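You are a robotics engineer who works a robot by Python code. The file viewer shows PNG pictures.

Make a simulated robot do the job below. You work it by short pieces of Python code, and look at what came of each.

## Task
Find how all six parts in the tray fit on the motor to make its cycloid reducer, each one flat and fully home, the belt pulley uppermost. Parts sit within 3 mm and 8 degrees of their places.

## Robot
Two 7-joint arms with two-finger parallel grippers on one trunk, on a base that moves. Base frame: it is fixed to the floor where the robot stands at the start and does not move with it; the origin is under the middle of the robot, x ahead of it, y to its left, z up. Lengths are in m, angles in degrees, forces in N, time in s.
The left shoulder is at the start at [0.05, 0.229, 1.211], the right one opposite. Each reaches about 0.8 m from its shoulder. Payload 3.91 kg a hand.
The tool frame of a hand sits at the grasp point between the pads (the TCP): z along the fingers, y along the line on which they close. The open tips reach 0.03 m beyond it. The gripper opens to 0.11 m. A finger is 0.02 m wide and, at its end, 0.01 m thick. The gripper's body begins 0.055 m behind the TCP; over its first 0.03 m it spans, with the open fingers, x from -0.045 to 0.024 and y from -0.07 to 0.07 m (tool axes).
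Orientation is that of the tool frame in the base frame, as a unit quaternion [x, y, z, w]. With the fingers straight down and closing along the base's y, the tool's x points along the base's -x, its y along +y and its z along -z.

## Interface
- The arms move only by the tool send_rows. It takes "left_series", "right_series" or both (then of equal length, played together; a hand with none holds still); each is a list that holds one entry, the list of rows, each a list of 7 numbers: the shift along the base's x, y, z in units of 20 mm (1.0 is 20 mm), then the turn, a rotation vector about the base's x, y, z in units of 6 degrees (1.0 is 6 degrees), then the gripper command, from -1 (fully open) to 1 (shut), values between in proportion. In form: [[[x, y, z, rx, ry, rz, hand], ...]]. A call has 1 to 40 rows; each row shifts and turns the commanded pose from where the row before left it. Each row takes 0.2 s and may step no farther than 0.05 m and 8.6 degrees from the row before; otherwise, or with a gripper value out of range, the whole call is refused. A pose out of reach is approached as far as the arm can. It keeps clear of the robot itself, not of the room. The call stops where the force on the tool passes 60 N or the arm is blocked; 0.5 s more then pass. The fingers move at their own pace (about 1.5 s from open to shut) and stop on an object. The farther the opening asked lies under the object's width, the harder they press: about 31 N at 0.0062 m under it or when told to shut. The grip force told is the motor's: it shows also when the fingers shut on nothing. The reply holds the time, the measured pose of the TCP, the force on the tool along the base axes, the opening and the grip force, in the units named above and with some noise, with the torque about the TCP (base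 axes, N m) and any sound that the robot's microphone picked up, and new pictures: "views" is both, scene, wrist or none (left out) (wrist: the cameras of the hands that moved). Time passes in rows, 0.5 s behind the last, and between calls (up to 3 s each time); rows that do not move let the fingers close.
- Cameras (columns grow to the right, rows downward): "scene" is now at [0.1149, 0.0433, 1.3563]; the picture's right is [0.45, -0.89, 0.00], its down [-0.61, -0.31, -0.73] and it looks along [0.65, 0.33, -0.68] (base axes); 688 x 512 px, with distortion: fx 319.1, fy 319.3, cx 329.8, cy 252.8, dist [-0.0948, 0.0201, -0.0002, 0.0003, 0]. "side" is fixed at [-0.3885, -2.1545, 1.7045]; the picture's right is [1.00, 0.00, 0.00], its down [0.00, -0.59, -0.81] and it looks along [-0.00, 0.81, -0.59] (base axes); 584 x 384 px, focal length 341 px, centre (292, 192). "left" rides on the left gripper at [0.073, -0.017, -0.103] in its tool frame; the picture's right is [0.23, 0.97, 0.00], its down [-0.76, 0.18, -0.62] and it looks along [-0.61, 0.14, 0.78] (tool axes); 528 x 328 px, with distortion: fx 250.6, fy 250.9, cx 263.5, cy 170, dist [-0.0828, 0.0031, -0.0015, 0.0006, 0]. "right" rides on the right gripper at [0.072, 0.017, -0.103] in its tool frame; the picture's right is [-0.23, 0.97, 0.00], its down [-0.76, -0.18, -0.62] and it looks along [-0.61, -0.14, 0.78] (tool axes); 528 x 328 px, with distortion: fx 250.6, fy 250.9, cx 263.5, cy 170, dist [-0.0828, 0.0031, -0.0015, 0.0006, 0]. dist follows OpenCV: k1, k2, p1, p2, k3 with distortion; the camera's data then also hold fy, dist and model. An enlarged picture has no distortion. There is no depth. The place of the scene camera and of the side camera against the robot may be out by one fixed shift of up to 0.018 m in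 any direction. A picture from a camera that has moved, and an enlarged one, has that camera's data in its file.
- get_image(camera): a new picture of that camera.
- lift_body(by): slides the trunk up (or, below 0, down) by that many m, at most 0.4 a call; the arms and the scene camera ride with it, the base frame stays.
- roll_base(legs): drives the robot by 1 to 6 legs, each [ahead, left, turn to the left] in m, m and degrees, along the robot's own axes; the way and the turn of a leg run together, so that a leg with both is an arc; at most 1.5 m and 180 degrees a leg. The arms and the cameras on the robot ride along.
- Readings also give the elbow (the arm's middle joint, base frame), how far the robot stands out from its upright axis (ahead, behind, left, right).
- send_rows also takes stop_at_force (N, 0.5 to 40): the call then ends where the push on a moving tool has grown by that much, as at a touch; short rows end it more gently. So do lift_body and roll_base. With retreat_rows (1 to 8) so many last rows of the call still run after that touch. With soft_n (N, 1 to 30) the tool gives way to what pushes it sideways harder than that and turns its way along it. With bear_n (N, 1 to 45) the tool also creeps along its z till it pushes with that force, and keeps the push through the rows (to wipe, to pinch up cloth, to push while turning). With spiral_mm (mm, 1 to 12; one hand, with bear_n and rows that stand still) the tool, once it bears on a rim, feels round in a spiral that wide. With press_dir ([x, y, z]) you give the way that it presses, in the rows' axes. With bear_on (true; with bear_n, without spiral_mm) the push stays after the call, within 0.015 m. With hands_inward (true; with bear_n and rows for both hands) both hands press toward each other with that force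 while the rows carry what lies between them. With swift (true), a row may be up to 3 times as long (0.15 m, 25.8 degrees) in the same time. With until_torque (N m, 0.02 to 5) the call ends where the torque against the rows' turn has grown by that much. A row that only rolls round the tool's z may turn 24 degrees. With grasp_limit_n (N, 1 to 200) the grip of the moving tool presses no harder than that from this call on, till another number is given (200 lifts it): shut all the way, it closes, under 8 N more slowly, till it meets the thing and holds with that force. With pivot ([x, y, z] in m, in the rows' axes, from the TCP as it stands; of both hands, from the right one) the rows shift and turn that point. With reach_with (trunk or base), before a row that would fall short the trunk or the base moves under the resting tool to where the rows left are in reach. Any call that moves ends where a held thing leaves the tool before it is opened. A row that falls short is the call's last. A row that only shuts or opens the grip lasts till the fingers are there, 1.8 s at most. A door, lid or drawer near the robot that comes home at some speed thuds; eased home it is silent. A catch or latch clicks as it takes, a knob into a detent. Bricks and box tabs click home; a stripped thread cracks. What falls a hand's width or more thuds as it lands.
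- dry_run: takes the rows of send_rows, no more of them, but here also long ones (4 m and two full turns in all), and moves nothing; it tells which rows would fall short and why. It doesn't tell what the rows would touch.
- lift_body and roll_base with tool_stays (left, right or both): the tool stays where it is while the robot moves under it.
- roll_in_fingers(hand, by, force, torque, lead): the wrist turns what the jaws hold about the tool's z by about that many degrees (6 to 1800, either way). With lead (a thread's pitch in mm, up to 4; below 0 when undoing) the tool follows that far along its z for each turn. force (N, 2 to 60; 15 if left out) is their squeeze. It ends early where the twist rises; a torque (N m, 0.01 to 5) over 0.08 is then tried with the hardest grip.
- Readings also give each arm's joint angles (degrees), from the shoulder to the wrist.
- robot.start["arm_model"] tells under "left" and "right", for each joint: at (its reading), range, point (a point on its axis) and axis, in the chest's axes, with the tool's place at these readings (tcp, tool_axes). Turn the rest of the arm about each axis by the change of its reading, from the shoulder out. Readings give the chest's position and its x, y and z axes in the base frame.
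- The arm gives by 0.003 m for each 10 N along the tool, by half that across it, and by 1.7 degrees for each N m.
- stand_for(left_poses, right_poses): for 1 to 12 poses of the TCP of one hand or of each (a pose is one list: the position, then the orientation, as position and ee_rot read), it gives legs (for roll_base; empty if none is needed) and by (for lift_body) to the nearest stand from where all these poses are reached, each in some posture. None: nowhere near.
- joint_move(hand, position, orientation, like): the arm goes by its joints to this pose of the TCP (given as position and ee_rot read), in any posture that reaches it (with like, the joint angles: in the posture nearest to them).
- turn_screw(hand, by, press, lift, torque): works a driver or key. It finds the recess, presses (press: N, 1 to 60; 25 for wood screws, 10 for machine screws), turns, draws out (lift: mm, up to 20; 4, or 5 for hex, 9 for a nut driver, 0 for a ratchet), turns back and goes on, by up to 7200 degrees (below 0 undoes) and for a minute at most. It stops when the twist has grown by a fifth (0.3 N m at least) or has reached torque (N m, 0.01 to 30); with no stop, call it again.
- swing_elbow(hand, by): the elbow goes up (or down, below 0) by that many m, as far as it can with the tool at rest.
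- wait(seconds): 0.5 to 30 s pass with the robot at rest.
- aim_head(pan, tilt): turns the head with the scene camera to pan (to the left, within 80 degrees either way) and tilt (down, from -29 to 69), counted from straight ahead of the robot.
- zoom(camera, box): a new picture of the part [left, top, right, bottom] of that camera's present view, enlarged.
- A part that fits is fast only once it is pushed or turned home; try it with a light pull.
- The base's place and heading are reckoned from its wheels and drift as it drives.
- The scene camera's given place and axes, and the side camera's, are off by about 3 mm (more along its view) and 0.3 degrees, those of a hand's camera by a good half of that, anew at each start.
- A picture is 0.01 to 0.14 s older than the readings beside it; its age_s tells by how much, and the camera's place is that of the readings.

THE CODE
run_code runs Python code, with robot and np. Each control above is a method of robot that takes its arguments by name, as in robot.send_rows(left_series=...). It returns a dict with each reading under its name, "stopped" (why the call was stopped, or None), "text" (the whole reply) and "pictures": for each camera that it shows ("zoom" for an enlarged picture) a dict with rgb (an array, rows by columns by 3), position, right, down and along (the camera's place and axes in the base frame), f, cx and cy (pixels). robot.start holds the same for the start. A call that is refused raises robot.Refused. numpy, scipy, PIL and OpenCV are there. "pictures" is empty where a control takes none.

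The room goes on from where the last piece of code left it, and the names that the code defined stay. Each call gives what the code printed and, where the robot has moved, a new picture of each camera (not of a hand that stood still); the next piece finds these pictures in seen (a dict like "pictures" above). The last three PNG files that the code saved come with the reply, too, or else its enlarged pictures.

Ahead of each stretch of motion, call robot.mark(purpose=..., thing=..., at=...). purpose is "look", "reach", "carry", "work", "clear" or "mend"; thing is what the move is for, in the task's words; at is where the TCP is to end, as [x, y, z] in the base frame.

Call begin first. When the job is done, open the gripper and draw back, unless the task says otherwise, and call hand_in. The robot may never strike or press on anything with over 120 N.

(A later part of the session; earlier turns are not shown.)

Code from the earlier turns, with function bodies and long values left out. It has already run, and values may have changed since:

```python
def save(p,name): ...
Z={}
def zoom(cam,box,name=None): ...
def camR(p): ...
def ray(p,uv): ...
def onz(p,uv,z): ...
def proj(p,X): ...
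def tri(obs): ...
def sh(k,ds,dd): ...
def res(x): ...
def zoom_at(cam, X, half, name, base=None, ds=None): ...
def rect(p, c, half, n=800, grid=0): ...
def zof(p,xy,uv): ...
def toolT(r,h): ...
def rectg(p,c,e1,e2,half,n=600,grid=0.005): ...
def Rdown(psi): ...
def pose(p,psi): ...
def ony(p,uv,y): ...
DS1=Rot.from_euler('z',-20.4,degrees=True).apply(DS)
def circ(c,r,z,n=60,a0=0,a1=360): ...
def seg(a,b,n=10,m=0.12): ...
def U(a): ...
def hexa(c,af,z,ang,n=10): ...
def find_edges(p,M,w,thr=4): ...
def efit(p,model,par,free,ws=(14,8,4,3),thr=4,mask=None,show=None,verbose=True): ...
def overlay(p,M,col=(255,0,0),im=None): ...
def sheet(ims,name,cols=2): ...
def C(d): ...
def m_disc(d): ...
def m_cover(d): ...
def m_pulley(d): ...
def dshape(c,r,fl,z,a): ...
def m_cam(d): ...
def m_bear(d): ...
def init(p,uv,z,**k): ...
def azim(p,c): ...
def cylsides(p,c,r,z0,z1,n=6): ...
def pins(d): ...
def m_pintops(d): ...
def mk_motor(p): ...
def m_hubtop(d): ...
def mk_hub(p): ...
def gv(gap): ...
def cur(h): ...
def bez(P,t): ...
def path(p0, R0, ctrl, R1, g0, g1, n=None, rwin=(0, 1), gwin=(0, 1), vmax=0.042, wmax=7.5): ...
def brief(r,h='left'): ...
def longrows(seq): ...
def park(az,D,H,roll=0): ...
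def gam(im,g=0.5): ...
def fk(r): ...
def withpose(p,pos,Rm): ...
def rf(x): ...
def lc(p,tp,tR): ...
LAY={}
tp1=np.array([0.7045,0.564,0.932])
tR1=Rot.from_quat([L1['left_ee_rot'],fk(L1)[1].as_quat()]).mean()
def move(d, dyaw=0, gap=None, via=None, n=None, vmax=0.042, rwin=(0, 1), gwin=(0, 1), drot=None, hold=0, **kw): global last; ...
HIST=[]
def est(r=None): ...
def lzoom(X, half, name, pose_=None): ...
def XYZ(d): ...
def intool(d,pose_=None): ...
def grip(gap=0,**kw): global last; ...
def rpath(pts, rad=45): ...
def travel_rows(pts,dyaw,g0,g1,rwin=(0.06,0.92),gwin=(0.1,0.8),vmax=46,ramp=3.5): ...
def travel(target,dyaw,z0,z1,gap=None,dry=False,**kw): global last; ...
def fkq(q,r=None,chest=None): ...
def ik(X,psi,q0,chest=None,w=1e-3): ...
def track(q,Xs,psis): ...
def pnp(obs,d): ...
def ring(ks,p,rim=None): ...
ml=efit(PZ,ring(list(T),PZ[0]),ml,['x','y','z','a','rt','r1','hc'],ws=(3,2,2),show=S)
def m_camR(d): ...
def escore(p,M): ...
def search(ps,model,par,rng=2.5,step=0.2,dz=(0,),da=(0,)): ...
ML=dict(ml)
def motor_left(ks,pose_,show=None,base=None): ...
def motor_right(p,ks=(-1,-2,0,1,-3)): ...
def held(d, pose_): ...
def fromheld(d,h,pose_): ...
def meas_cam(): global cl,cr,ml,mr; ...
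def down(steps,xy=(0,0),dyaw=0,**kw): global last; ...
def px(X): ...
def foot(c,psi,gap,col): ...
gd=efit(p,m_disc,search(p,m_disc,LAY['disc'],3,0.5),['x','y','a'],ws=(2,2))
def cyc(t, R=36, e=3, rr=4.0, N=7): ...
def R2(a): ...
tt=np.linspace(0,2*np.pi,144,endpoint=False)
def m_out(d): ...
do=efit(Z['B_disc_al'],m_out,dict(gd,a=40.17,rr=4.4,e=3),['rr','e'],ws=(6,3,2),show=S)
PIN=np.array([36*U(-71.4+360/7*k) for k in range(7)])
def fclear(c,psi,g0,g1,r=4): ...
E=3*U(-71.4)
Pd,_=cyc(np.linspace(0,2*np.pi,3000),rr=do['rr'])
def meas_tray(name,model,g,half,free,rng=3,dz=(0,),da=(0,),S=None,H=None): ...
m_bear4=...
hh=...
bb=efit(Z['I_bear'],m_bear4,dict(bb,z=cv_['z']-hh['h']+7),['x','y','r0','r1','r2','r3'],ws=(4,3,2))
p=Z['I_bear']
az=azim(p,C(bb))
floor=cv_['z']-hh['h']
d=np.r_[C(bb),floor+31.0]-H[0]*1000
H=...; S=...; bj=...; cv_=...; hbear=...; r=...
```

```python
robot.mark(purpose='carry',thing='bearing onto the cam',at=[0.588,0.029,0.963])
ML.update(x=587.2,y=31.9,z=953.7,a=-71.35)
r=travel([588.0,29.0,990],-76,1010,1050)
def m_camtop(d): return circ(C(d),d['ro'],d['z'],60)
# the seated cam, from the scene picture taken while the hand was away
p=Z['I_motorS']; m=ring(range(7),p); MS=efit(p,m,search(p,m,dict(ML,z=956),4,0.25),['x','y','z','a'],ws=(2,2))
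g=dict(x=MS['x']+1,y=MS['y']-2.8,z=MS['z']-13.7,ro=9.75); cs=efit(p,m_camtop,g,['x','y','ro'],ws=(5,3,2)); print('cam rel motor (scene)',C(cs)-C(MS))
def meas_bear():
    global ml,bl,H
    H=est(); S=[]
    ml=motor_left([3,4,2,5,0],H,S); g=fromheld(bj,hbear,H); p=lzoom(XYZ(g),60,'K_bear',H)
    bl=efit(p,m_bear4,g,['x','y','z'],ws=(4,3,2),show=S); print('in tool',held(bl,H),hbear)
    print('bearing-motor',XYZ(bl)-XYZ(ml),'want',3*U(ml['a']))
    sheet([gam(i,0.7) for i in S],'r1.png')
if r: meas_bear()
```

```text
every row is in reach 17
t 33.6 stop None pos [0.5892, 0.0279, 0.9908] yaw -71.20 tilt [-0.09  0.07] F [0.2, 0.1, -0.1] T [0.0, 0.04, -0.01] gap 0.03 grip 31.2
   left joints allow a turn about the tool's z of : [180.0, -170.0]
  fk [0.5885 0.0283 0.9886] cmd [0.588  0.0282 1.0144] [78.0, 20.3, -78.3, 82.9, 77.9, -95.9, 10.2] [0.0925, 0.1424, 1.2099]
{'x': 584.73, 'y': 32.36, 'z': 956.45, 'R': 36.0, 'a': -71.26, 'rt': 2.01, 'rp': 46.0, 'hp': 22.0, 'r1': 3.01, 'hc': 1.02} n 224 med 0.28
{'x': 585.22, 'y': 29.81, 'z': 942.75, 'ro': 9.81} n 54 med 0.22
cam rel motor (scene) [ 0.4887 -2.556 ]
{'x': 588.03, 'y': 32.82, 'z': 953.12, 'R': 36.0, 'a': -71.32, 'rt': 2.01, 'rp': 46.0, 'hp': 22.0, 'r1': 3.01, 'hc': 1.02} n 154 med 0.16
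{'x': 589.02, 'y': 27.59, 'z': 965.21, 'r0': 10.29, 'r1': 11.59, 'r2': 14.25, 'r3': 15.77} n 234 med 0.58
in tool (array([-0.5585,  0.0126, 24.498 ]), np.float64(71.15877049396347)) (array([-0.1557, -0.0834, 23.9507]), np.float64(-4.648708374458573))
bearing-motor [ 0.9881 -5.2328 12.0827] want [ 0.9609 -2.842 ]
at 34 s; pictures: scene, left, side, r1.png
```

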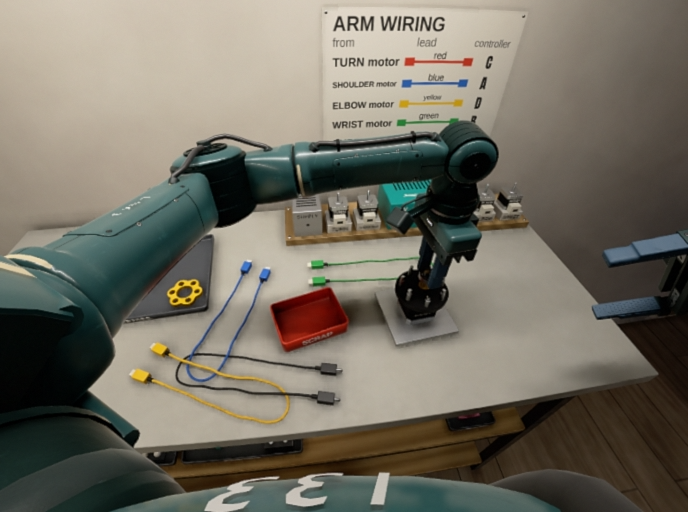

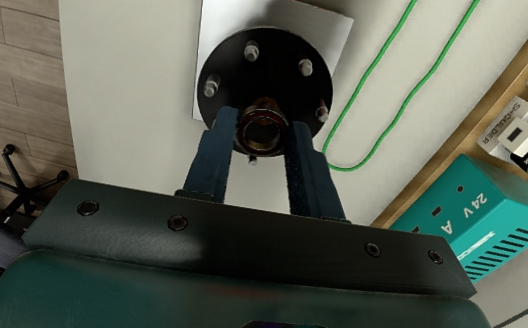

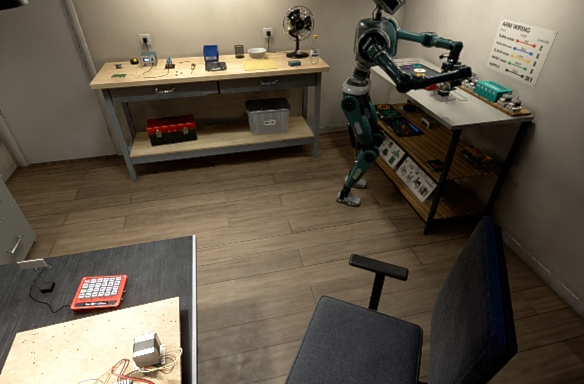

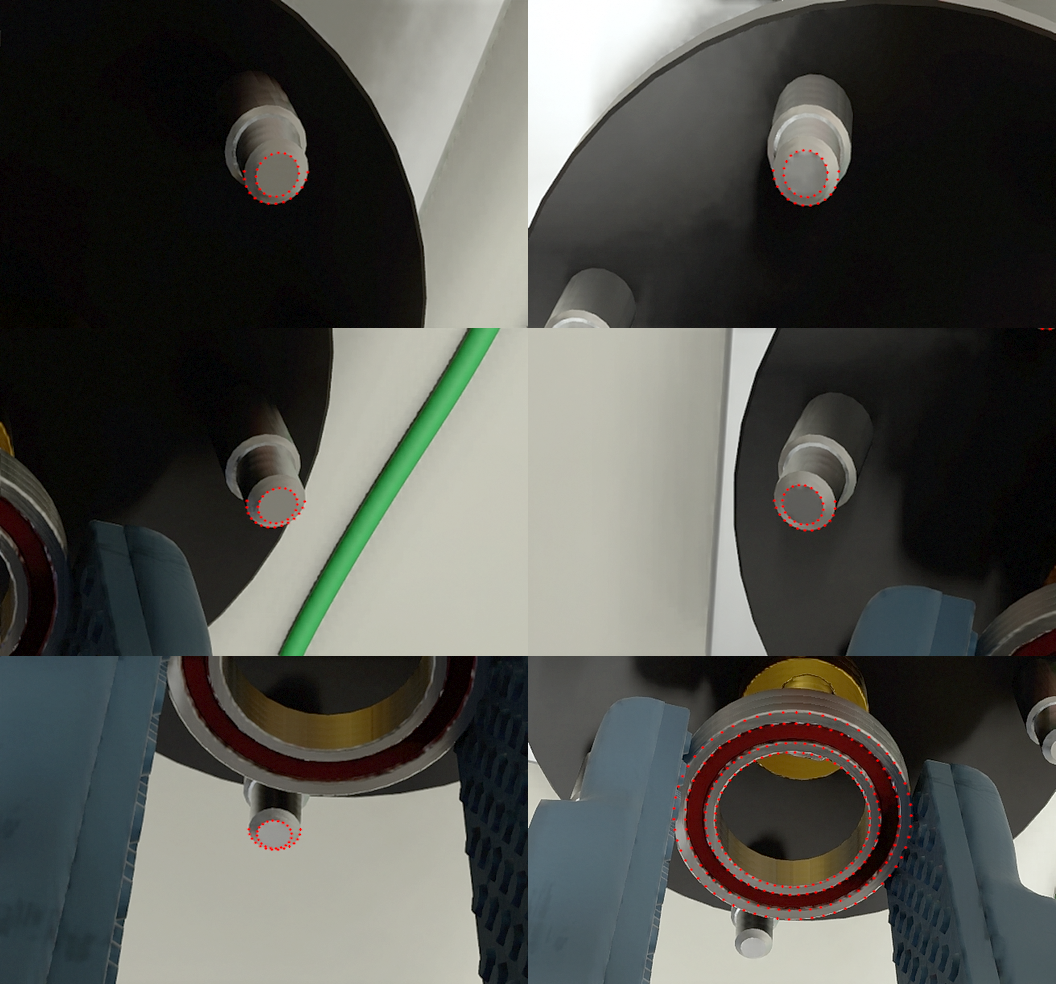

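```python
def yellow(p):
    q={k:v for k,v in p.items() if not k.startswith('_')}; a=p['rgb'].astype(float)
    y=np.clip((np.minimum(a[...,0],a[...,1]*1.4)-a[...,2])*2.5,0,255); q['rgb']=np.repeat(y[...,None],3,2).astype(np.uint8); return q
def redch(p):
    q={k:v for k,v in p.items() if not k.startswith('_')}; a=p['rgb'].astype(float)
    y=np.clip((a[...,0]-a[...,1])/(a[...,0]+a[...,1]+12)*400,0,255); q['rgb']=np.repeat(y[...,None],3,2).astype(np.uint8); return q
p=Z['K_bear']; S=[]
bl=efit(p,m_bear4,fromheld(bj,hbear,H),['x','y'],ws=(3,2)); print(held(bl,H))
g=dict(x=ml['x']+0.7,y=ml['y']-2.7,z=ml['z']-13.7,ro=9.8)
cy=efit(yellow(p),lambda d:np.vstack([circ(C(d),d['ro'],d['z'],30,-110,-35),circ(C(d),d['ro'],d['z'],8,25,50),circ(C(d),d['ro'],d['z'],8,150,175)]),g,['x','y'],ws=(5,3,2),show=S); print('cam rel motor',C(cy)-C(ml))
CAMREL=(C(cy)-C(ml)+C(cs)-C(MS))/2
d=CAMREL-(C(bl)-C(ml)); dz=-(bl['z']-7-ml['z']+13.7-1.8); print(d,dz)
if np.linalg.norm(CAMREL-[0.8,-2.7])<0.7:
    move(np.r_[d,dz],via=[np.r_[d,-3]],vmax=0.008)
    meas_bear()
    bl=efit(Z['K_bear'],m_bear4,fromheld(bj,hbear,H),['x','y'],ws=(3,2)); print(XYZ(bl)-XYZ(ml),CAMREL)
```

```text
{'x': 588.85, 'y': 27.9, 'z': 965.76, 'r0': 10.29, 'r1': 11.59, 'r2': 14.25, 'r3': 15.77} n 234 med 0.77
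(array([-0.2064, -0.0495, 23.9506]), np.float64(71.15877049396347))
{'x': 588.99, 'y': 30.37, 'z': 939.42, 'ro': 9.8} n 42 med 0.16
cam rel motor [ 0.9584 -2.4459]
[-0.0928  2.419 ] -17.530535136511524
t 34.7 stop None pos [0.5878, 0.0295, 0.9726] yaw -71.20 tilt [-0.09  0.07] F [-0.5, 0.0, 0.0] T [-0.01, -0.04, 0.01] gap 0.03 grip 31.0
   left joints allow a turn about the tool's z of : [180.0, -170.0]
  fk [0.5885 0.0301 0.971 ] cmd [0.5879 0.0306 0.9969] rows 4
{'x': 587.1, 'y': 32.47, 'z': 952.0, 'R': 36.0, 'a': -71.38, 'rt': 2.01, 'rp': 46.0, 'hp': 22.0, 'r1': 3.01, 'hc': 1.02} n 159 med 0.18
{'x': 588.07, 'y': 29.71, 'z': 948.0, 'r0': 10.29, 'r1': 11.59, 'r2': 14.25, 'r3': 15.77} n 231 med 0.57
in tool (array([-0.0851, -0.077 , 23.7887]), np.float64(71.12794169354099)) (array([-0.1557, -0.0834, 23.9507]), np.float64(-4.648708374458573))
bearing-motor [ 0.965  -2.753  -3.9994] want [ 0.9579 -2.843 ]
{'x': 588.11, 'y': 29.62, 'z': 947.84, 'r0': 10.29, 'r1': 11.59, 'r2': 14.25, 'r3': 15.77} n 231 med 0.61
[ 1.0114 -2.8422 -4.1614] [ 0.7235 -2.5009]
at 35 s; pictures: scene, left, side, r1.png
```

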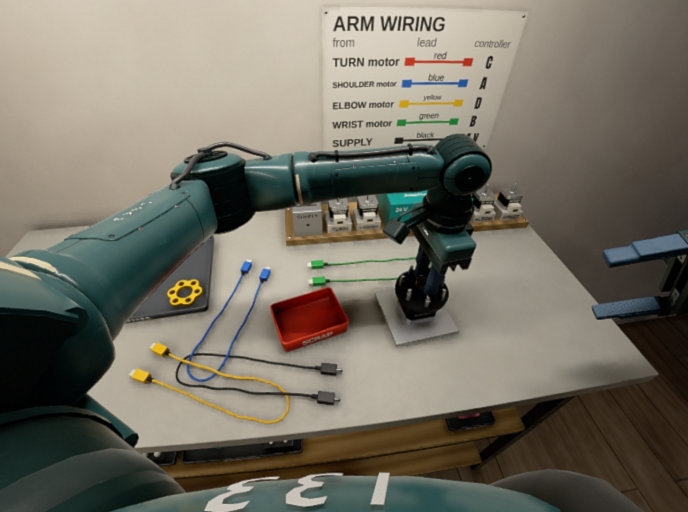

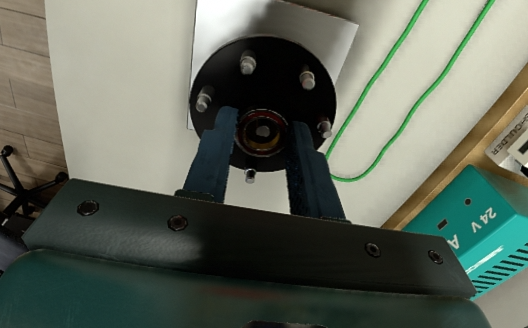

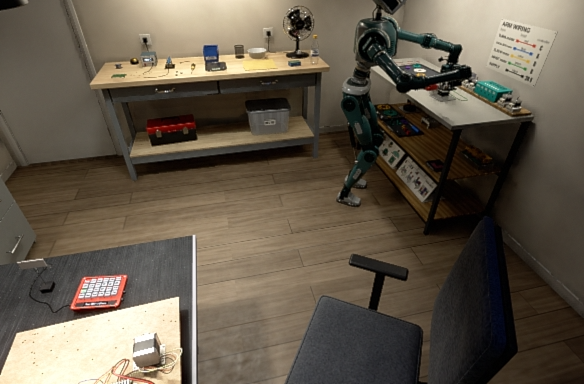

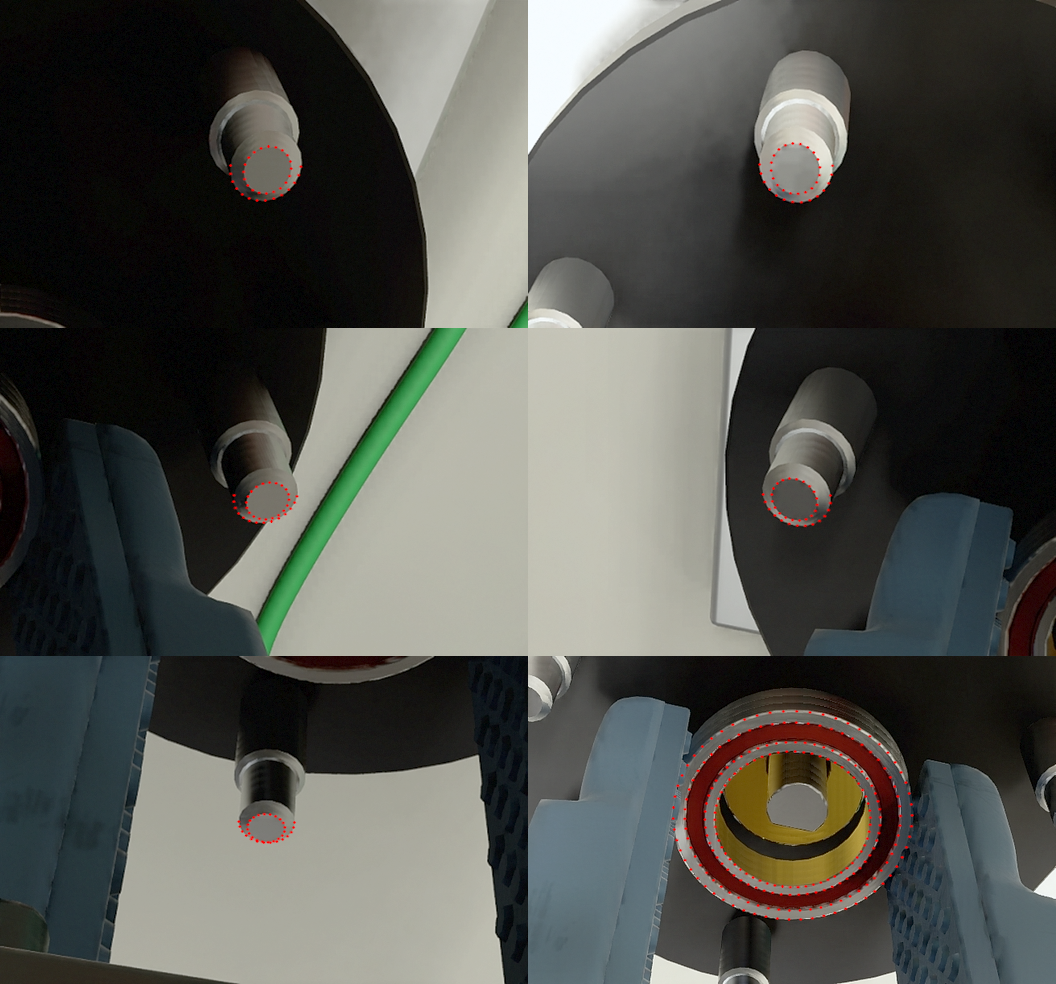

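```python
robot.mark(purpose='work',thing='press the bearing home on the cam',at=[0.588,0.030,0.9625])
r=down([1.5,1.5,1.5,2,2,2,1.5,1.2],xy=(-0.1,0.3),stop_at_force=7)
meas_bear()
```

```text
t 36.3 stop stopped in row 5 (left hand): the force on the tool changed by as much as was asked; the commanded pose now lies on the row's line, as far along as the tool got pos [0.5884, 0.0315, 0.9716] yaw -71.20 tilt [-0.09  0.07] F [0.2, 0.5, 0.3] T [-0.04, 0.02, -0.01] gap 0.03 grip 31.0
   left joints allow a turn about the tool's z of : [180.0, -170.0]
   stopped in row 5 (left hand) : the force on the tool changed by as much as was asked; the commanded pose now lies on the row's line, as far along as the tool got
  fk [0.5881 0.031  0.9687] sank 1.6
{'x': 587.29, 'y': 33.14, 'z': 953.37, 'R': 36.0, 'a': -71.41, 'rt': 2.01, 'rp': 46.0, 'hp': 22.0, 'r1': 3.01, 'hc': 1.02} n 160 med 0.3
{'x': 588.06, 'y': 31.27, 'z': 946.56, 'r0': 10.29, 'r1': 11.59, 'r2': 14.25, 'r3': 15.77} n 232 med 0.6
in tool (array([ 0.0494, -0.1074, 23.5966]), np.float64(71.17030736605348)) (array([-0.1557, -0.0834, 23.9507]), np.float64(-4.648708374458573))
bearing-motor [ 0.7654 -1.8701 -6.8072] want [ 0.9565 -2.8434]
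at 36 s; pictures: scene, side, r1.png
```

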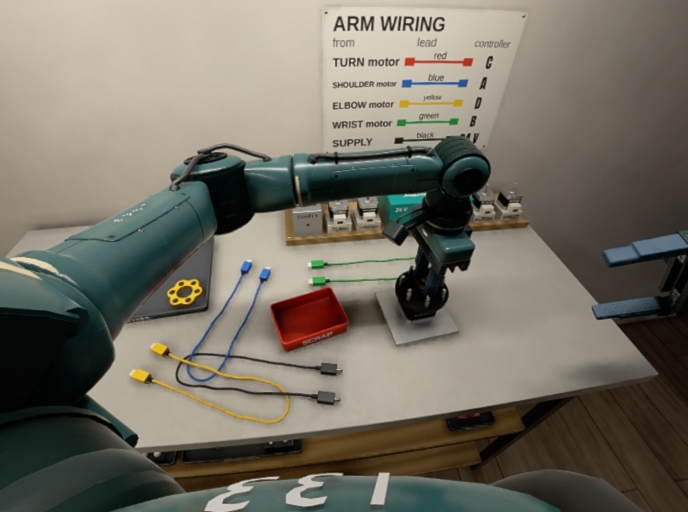

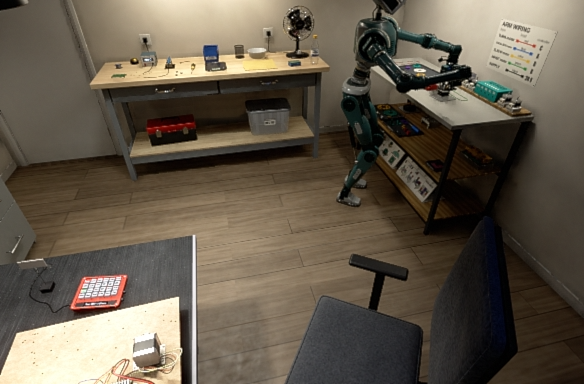

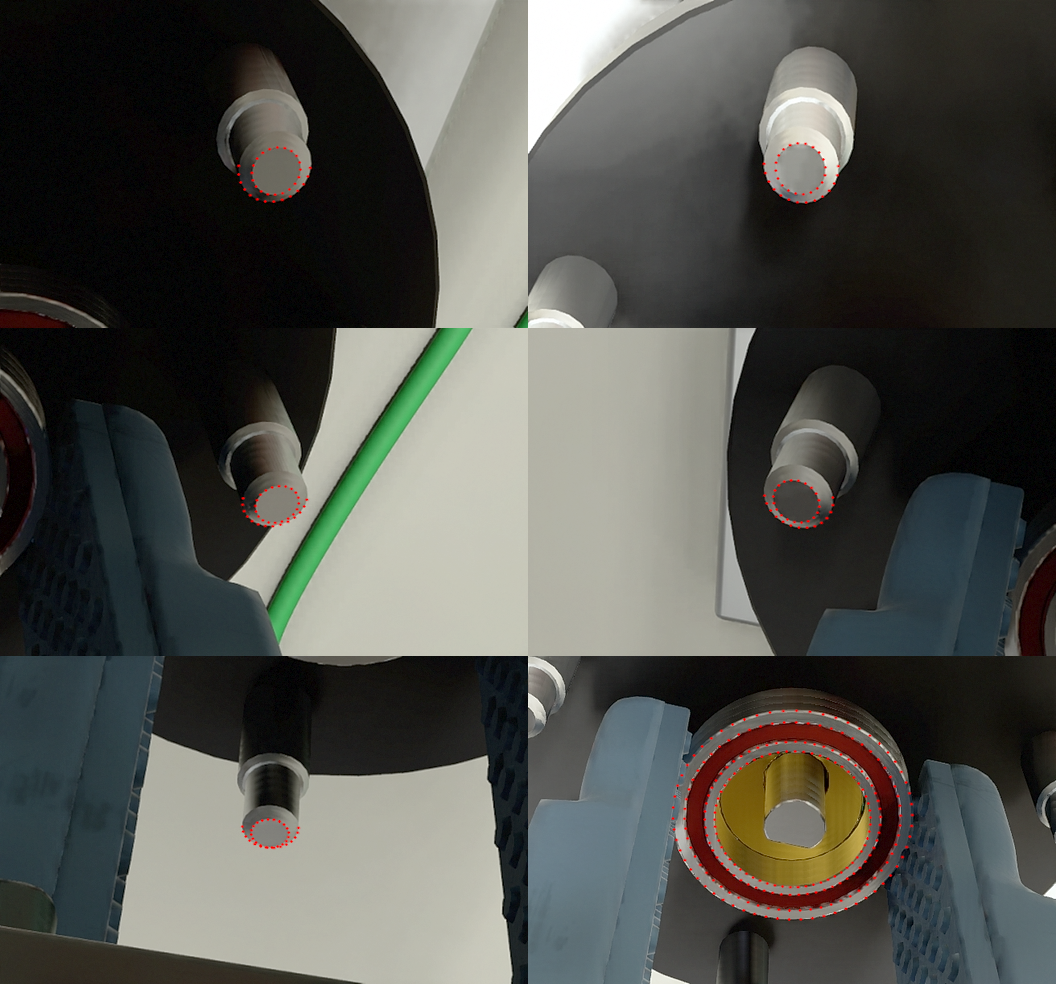

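```python
r=down([0,0.8,1.2,1.5,2,2,1.5,1.2],xy=(0.1,-0.7),stop_at_force=7)
meas_bear(); print([h['chest position'] for h in HIST[-6:]])
```

```text
t 38.2 stop None pos [0.5877, 0.0294, 0.9624] yaw -71.20 tilt [-0.03  0.16] F [0.0, 1.1, 4.3] T [0.02, -0.03, 0.04] gap 0.03 grip 31.0
   left joints allow a turn about the tool's z of : [180.0, -170.0]
  fk [0.5888 0.0305 0.9613] sank 8.3
{'x': 587.36, 'y': 32.72, 'z': 953.03, 'R': 36.0, 'a': -71.37, 'rt': 2.01, 'rp': 46.0, 'hp': 22.0, 'r1': 3.01, 'hc': 1.02} n 159 med 0.2
{'x': 588.11, 'y': 30.06, 'z': 938.37, 'r0': 10.29, 'r1': 11.59, 'r2': 14.25, 'r3': 15.77} n 236 med 0.44
in tool (array([ 0.1138, -0.1246, 23.4831]), np.float64(71.13313907893831)) (array([-0.1557, -0.0834, 23.9507]), np.float64(-4.648708374458573))
bearing-motor [  0.7468  -2.6625 -14.6575] want [ 0.9583 -2.8428]
[[0.0917, 0.1428, 1.2105], [0.0917, 0.1427, 1.2106], [0.0925, 0.1424, 1.2099], [0.0925, 0.1423, 1.2098], [0.0924, 0.1424, 1.2098], [0.0921, 0.1425, 1.2099]]
at 38 s; pictures: scene, left, side, r1.png
```

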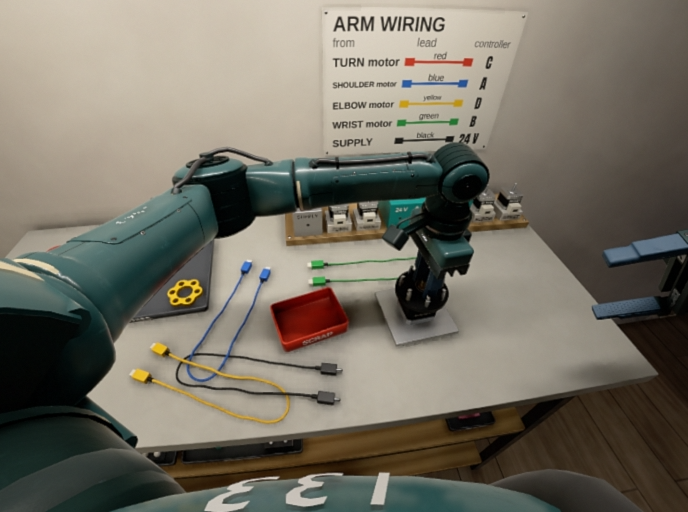

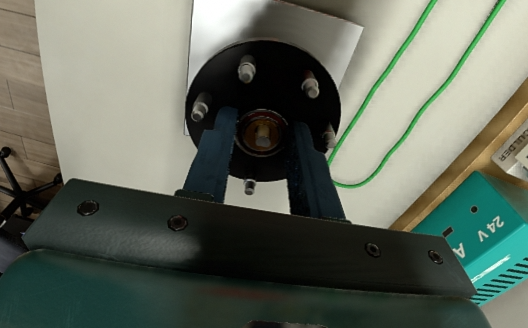

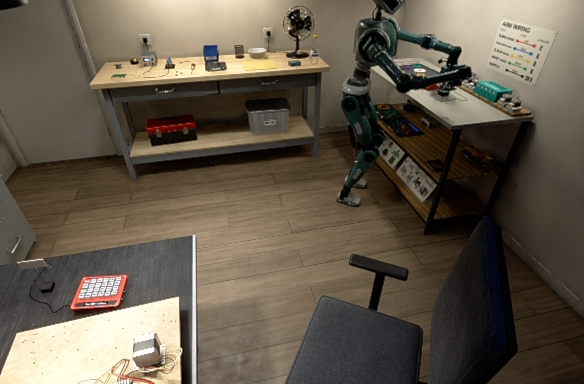

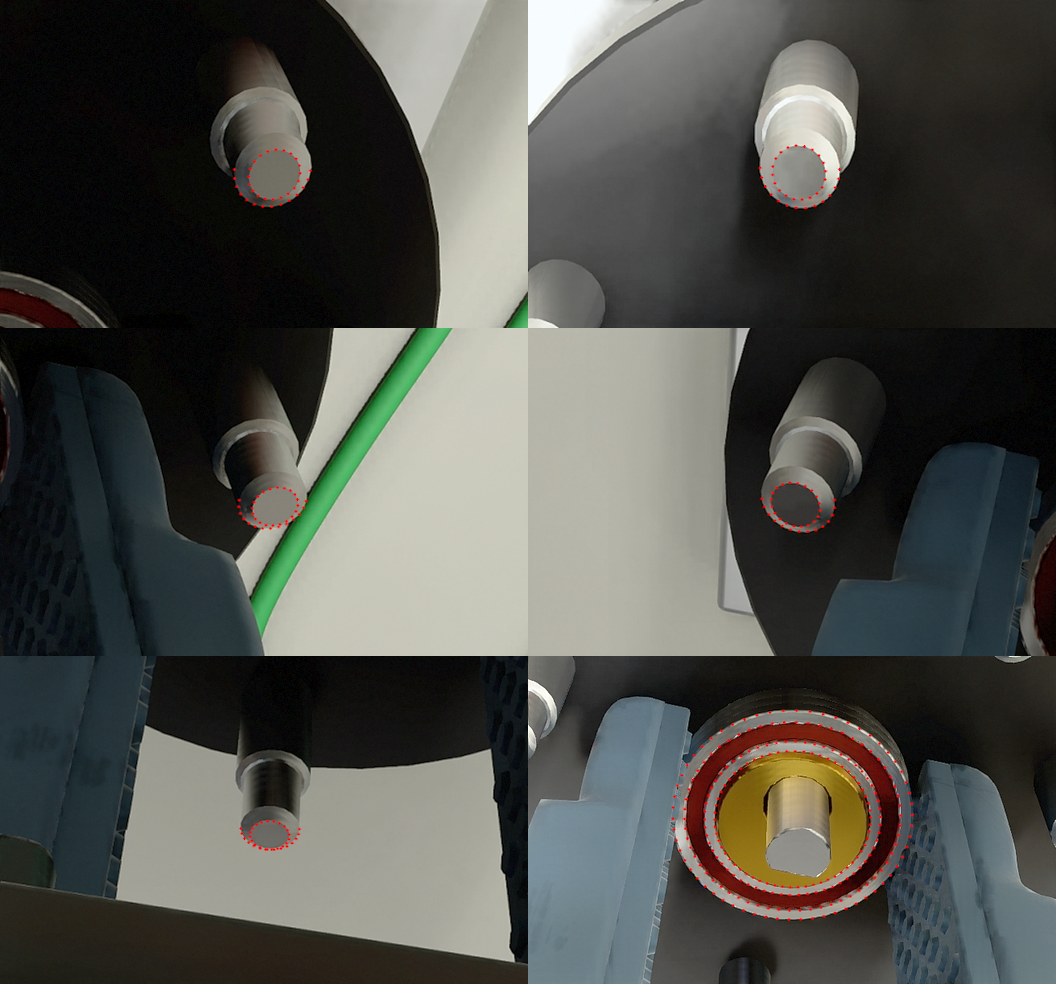

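```python
robot.mark(purpose='clear',thing='bearing',at=[0.588,0.030,1.0])
grip(36.5)
tg=np.array([580.7,481.1])+5*U(-49.7)+1.2*U(40.3)
robot.mark(purpose='reach',thing='cycloid disc in the tray',at=[tg[0]/1000,tg[1]/1000,0.895])
r=travel([tg[0],tg[1],917],21.5,1060,1010,gap=74)
def meas_disc_tray(g):
    global dd,H
    S=[]; H=est()
    dd=meas_tray('M_disc',m_disc,g,115,['x','y','z','a'],S=S,H=H)
    p=lzoom(np.r_[C(dd)+40*U(220),872],60,'M_near',H); q=lzoom(np.r_[C(dd)+38*U(40),872],60,'M_far',H)
    rim=np.vstack([seg(np.r_[C(dd)+45.5*U(197.7)-30*U(287.7),dd['z']+4],np.r_[C(dd)+45.5*U(197.7)+42*U(287.7),dd['z']+4],40,0),seg(np.r_[C(dd)+45.5*U(197.7)+42*U(287.7),dd['z']+4],np.r_[C(dd)-20*U(197.7)+42*U(287.7),dd['z']+4],40,0)])
    S+=[gam(overlay(p,rim),0.6),gam(q['rgb'],0.6)]
    sheet(S,'r1.png')
    zoom_at('scene',XYZ(dd)/1000,34,'M_discS',ds=DS1)
if r:
    meas_disc_tray(dict(gd,x=580.7,y=481.1))
    zoom_at('scene',[0.586,0.031,0.942],36,'M_motorS',ds=DS1); zoom_at('right',[0.584,0.031,0.942],52,'M_motorR')
    sheet([Z['M_discS']['rgb'],Z['M_motorS']['rgb'],Z['M_motorR']['rgb']],'r2.png')
```

```text
t 39.2 stop None pos [0.5876, 0.0293, 0.9624] yaw -71.20 tilt [-0.12  0.23] F [-0.5, -0.7, 0.2] T [-0.03, -0.03, 0.0] gap 0.0361 grip 0.1
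   left_mean force : [0.22, 0.09, 0.11]
   right_mean force : [-0.39, 0.1, -0.06]
   left joints allow a turn about the tool's z of : [180.0, -170.0]
every row is in reach 16
t 42.9 stop None pos [0.5851, 0.4783, 0.9156] yaw -49.90 tilt [-0.1  -0.21] F [0.1, 0.4, -0.2] T [0.04, 0.02, 0.05] gap 0.0741 grip 0.0
   left joints allow a turn about the tool's z of : [150.0, -180.0]
  fk [0.5854 0.4792 0.914 ] cmd [0.5846 0.4788 0.9522] [55.4, 90.8, -75.5, 104.3, 85.4, -70.3, -15.0] [0.0924, 0.1423, 1.2104]
{'x': 581.13, 'y': 480.52, 'z': 871.03, 'a': 40.42, 'R': 25.0, 'rb': 16.27, 'rh': 5.91} n 204 med 0.1
   in tool (array([ 4.1139, -1.9147, 43.7664]), np.float64(90.28977576002076))
at 43 s; pictures: scene, left, side, r1.png, r2.png
```

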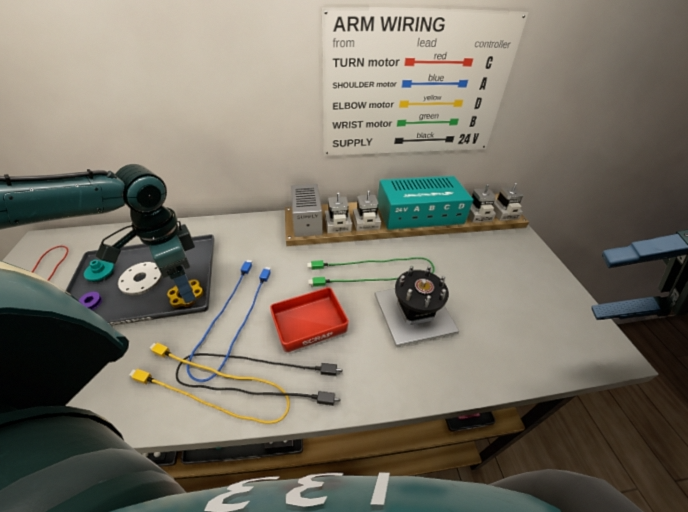

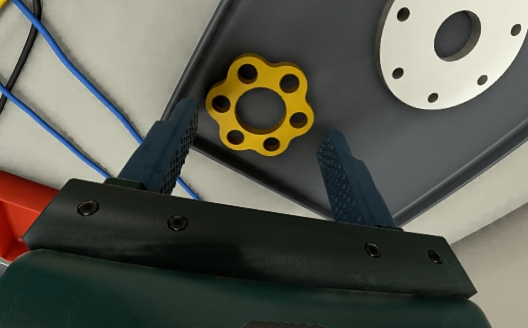

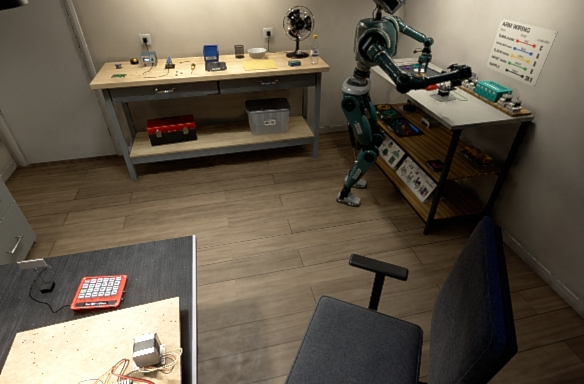

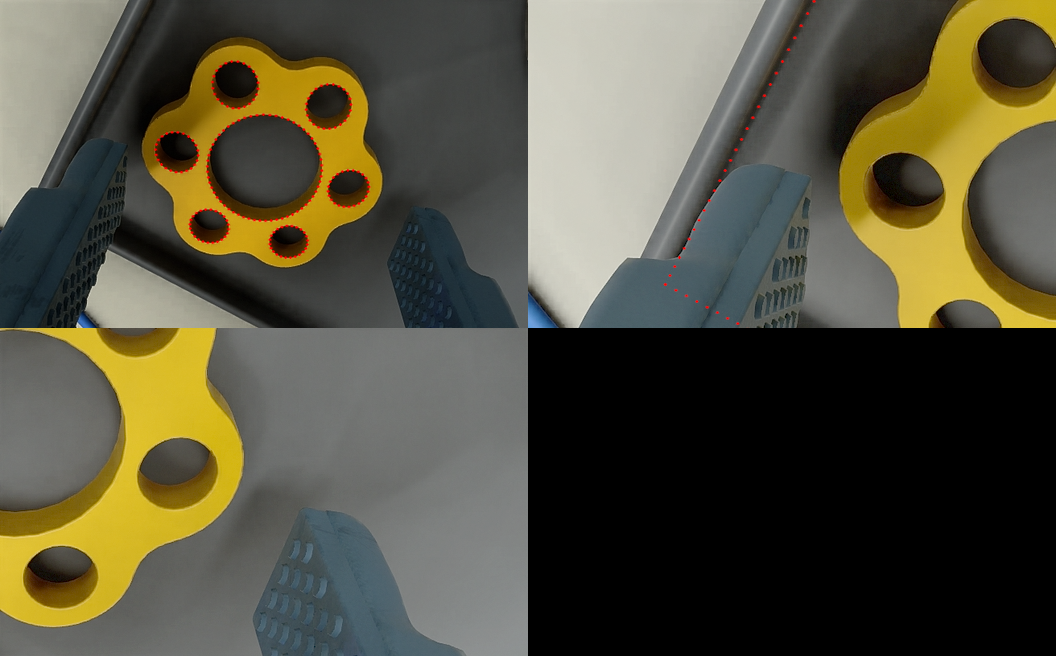

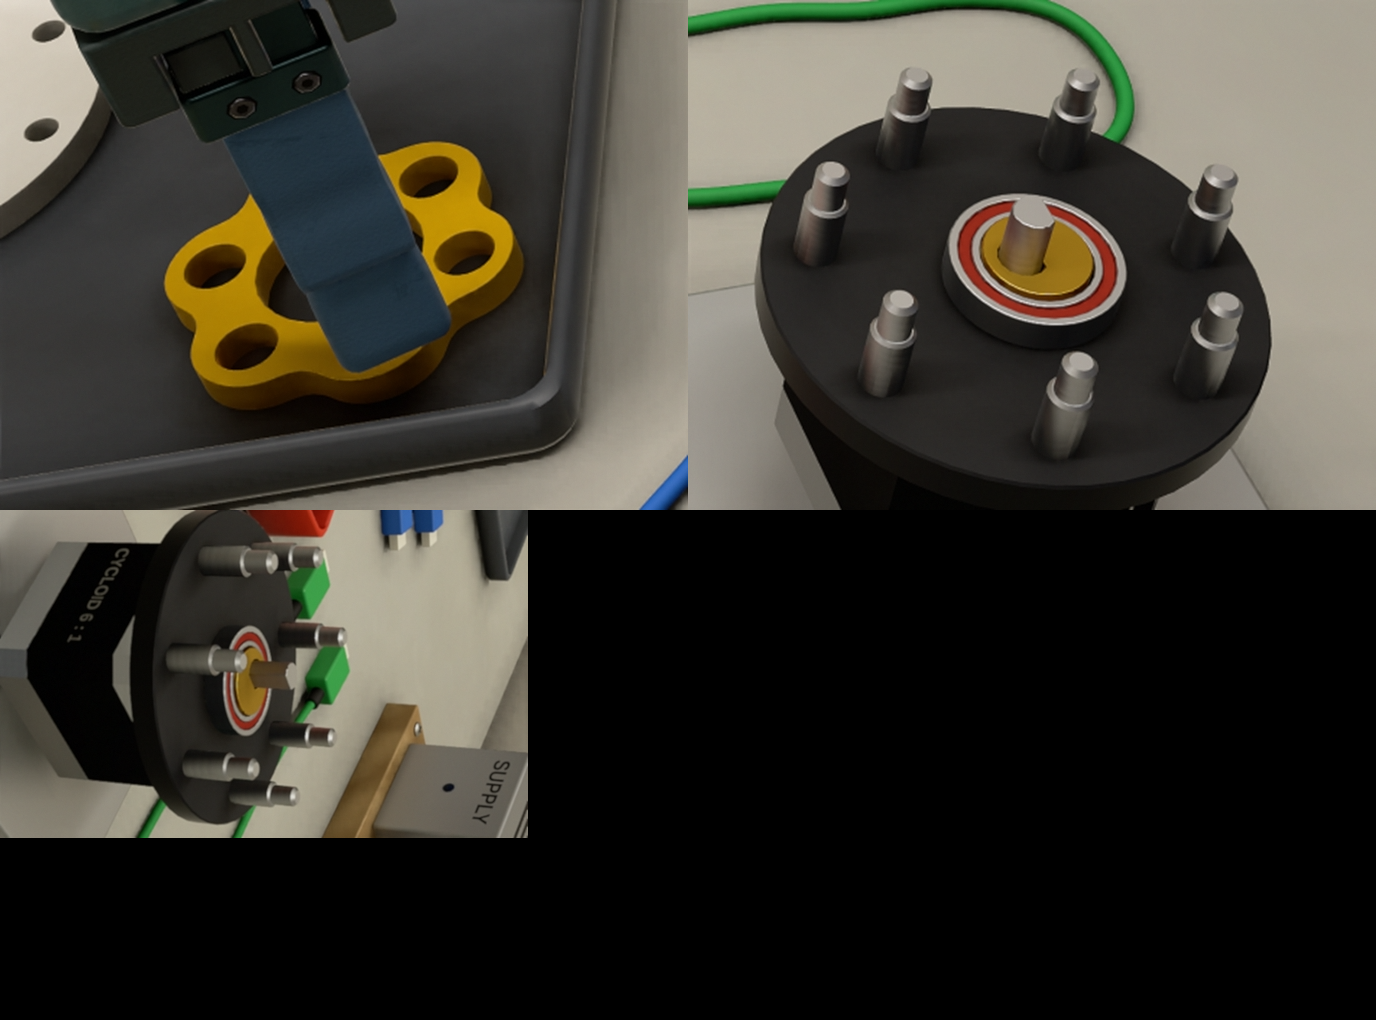

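```python
tg=C(dd)+5*U(-49.6)+1.25*U(40.4); d=np.r_[tg,dd['z']+23.5]-H[0]*1000; print(d)
r=down([2,4,4,3.5,3,2.3,-d[2]-18.8],xy=d[:2],dyaw=0.3,stop_at_force=4)
meas_disc_tray(dd)
if r['stopped'] is None and abs(intool(dd,H)[2]-23.5)<1:
    grip(0); meas_disc_tray(dd); hdisc=held(dd,H)
```

```text
[  0.0597  -1.2223 -20.2705]
t 44.6 stop None pos [0.5851, 0.4773, 0.8932] yaw -49.29 tilt [-0.1  -0.21] F [0.0, 0.6, -0.7] T [-0.02, 0.01, 0.01] gap 0.0741 grip 0.1
   left joints allow a turn about the tool's z of : [150.0, -180.0]
  fk [0.5852 0.4769 0.8927] sank 21.9
{'x': 580.45, 'y': 480.53, 'z': 869.14, 'a': 40.46, 'R': 25.0, 'rb': 16.27, 'rh': 5.91} n 204 med 0.15
   in tool (array([ 5.7039, -1.245 , 23.7812]), np.float64(89.82227750664771))
t 45.6 stop None pos [0.5851, 0.4773, 0.8936] yaw -49.29 tilt [-0.05 -0.1 ] F [0.5, 0.5, -0.9] T [-0.03, -0.02, -0.04] gap 0.0683 grip 30.9
   left_mean force : [-0.05, 0.07, 0.4]
   right_mean force : [-0.15, 0.23, -0.13]
   left joints allow a turn about the tool's z of : [150.0, -180.0]
{'x': 581.52, 'y': 481.41, 'z': 869.97, 'a': 40.47, 'R': 25.0, 'rb': 16.27, 'rh': 5.91} n 204 med 0.16
   in tool (array([ 5.7036, -0.1395, 23.4039]), np.float64(89.79819773988163))
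at 46 s; pictures: scene, left, side, r1.png
```

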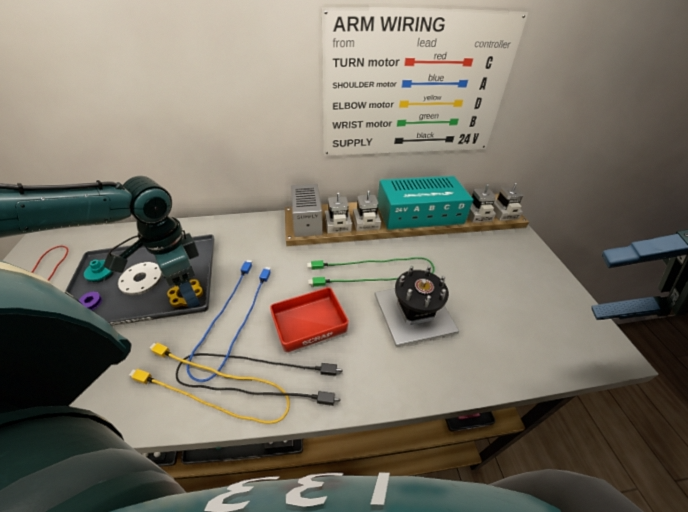

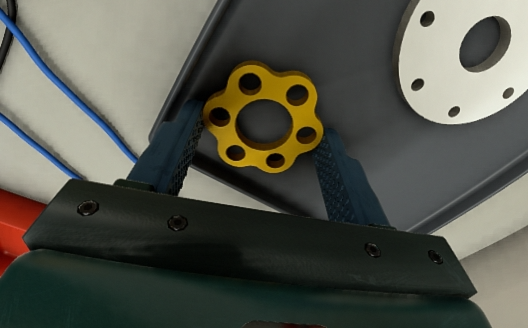

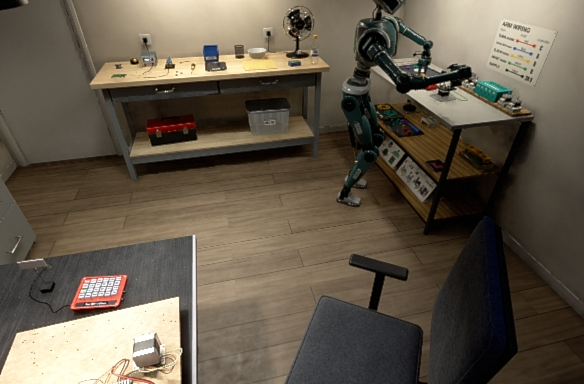

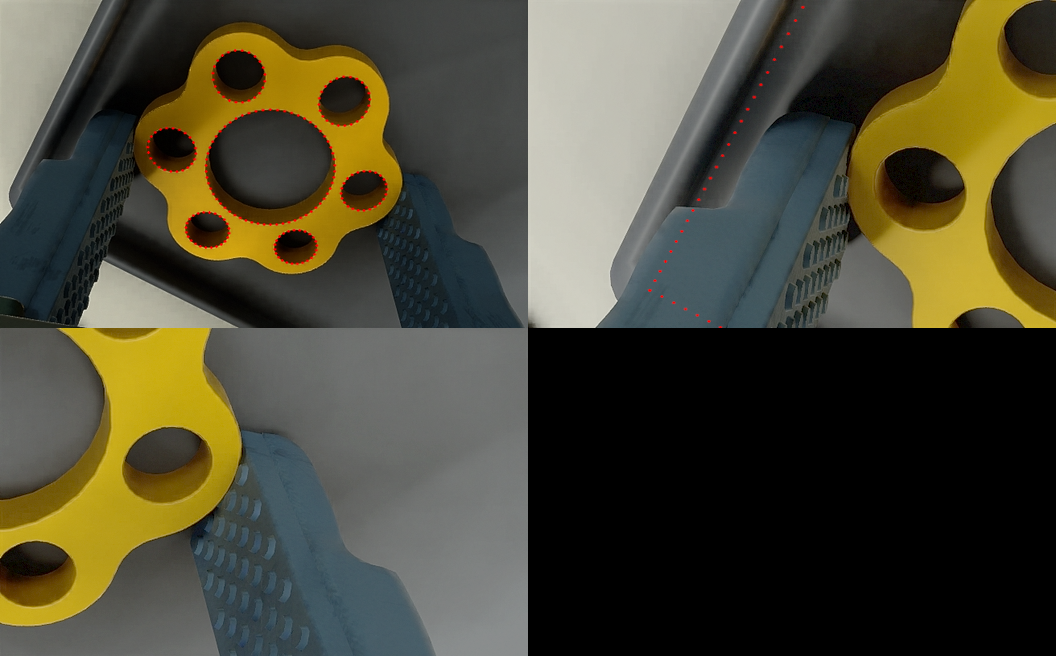

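```python
p=Z['M_motorS']; m=ring(range(7),p); MS=efit(p,m,search(p,m,MS,3,0.25),['x','y','z','a'],ws=(2,2))
g=dict(bj,x=MS['x']+0.8,y=MS['y']-2.6,z=MS['z']-14.8); bs=efit(p,m_bear4,g,['x','y'],ws=(3,2)); print('bearing rel (scene)',C(bs)-C(MS))
p=Z['M_motorR']; mr=motor_right(p,range(7)); g=dict(bj,x=mr['x']+0.8,y=mr['y']-2.6,z=mr['z']-14.8); br=efit(p,m_bear4,g,['x','y'],ws=(2,2)); print('bearing rel (right)',C(br)-C(mr))
BREL=np.array([0.75,-2.6])
tg=np.array([587.4,32.7])+BREL+5.7*U(-71.3)
robot.mark(purpose='carry',thing='cycloid disc onto the bearing, between the pins',at=[tg[0]/1000,tg[1]/1000,0.9625])
ML.update(x=587.4,y=32.7,z=953.1)
r=travel([tg[0],tg[1],989],-21.9,1010,1050)
def meas_disc(ks=(3,4,2,5,0)):
    global ml,dl_,H
    H=est(); S=[]
    ml=motor_left(list(ks),H,S); g=fromheld(dd,hdisc,H); p=lzoom(XYZ(g),105,'N_disc',H)
    dl_=efit(p,m_disc,g,['x','y','z','a'],ws=(6,4,3,2),show=S); print('in tool',held(dl_,H),hdisc)
    print('disc-motor',XYZ(dl_)-XYZ(ml),'angle',dl_['a']-ml['a']-90)
    sheet([gam(i,0.7) for i in S],'r1.png')
if r: meas_disc()
```

```text
{'x': 584.62, 'y': 32.36, 'z': 956.48, 'R': 36.0, 'a': -71.27, 'rt': 2.01, 'rp': 46.0, 'hp': 22.0, 'r1': 3.01, 'hc': 1.02} n 222 med 0.26
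{'x': 585.05, 'y': 29.36, 'z': 941.68, 'r0': 10.29, 'r1': 11.59, 'r2': 14.25, 'r3': 15.77} n 228 med 0.28
bearing rel (scene) [ 0.4304 -3.0045]
{'x': 583.45, 'y': 31.65, 'z': 953.04, 'R': 36.0, 'a': -71.42, 'rt': 2.01, 'rp': 46.0, 'hp': 22.0, 'r1': 3.01, 'hc': 1.02} n 224 med 0.32
{'x': 584.51, 'y': 29.47, 'z': 938.24, 'r0': 10.29, 'r1': 11.59, 'r2': 14.25, 'r3': 15.77} n 178 med 0.96
bearing rel (right) [ 1.0621 -2.1846]
every row is in reach 16
t 49.2 stop None pos [0.5884, 0.0241, 0.9895] yaw -71.04 tilt [-0.16 -0.03] F [-0.4, -0.4, -0.4] T [0.03, 0.02, -0.02] gap 0.0683 grip 31.4
   left joints allow a turn about the tool's z of : [180.0, -170.0]
  fk [0.59   0.0246 0.9886] cmd [0.5892 0.0263 1.0478] [77.5, 19.5, -77.5, 81.9, 77.1, -96.3, 9.8] [0.0925, 0.1423, 1.2103]
{'x': 586.79, 'y': 32.89, 'z': 952.46, 'R': 36.0, 'a': -71.33, 'rt': 2.01, 'rp': 46.0, 'hp': 22.0, 'r1': 3.01, 'hc': 1.02} n 131 med 0.17
{'x': 587.26, 'y': 29.66, 'z': 965.73, 'a': 18.67, 'R': 25.0, 'rb': 16.27, 'rh': 5.91} n 194 med 0.27
in tool (array([ 5.6494, -0.0987, 23.3075]), np.float64(89.7291703113259)) (array([ 5.7036, -0.1395, 23.4039]), np.float64(89.79819773988163))
disc-motor [ 0.4702 -3.2351 13.2633] angle -0.0031289967290177856
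at 49 s; pictures: scene, left, side, r1.png
```

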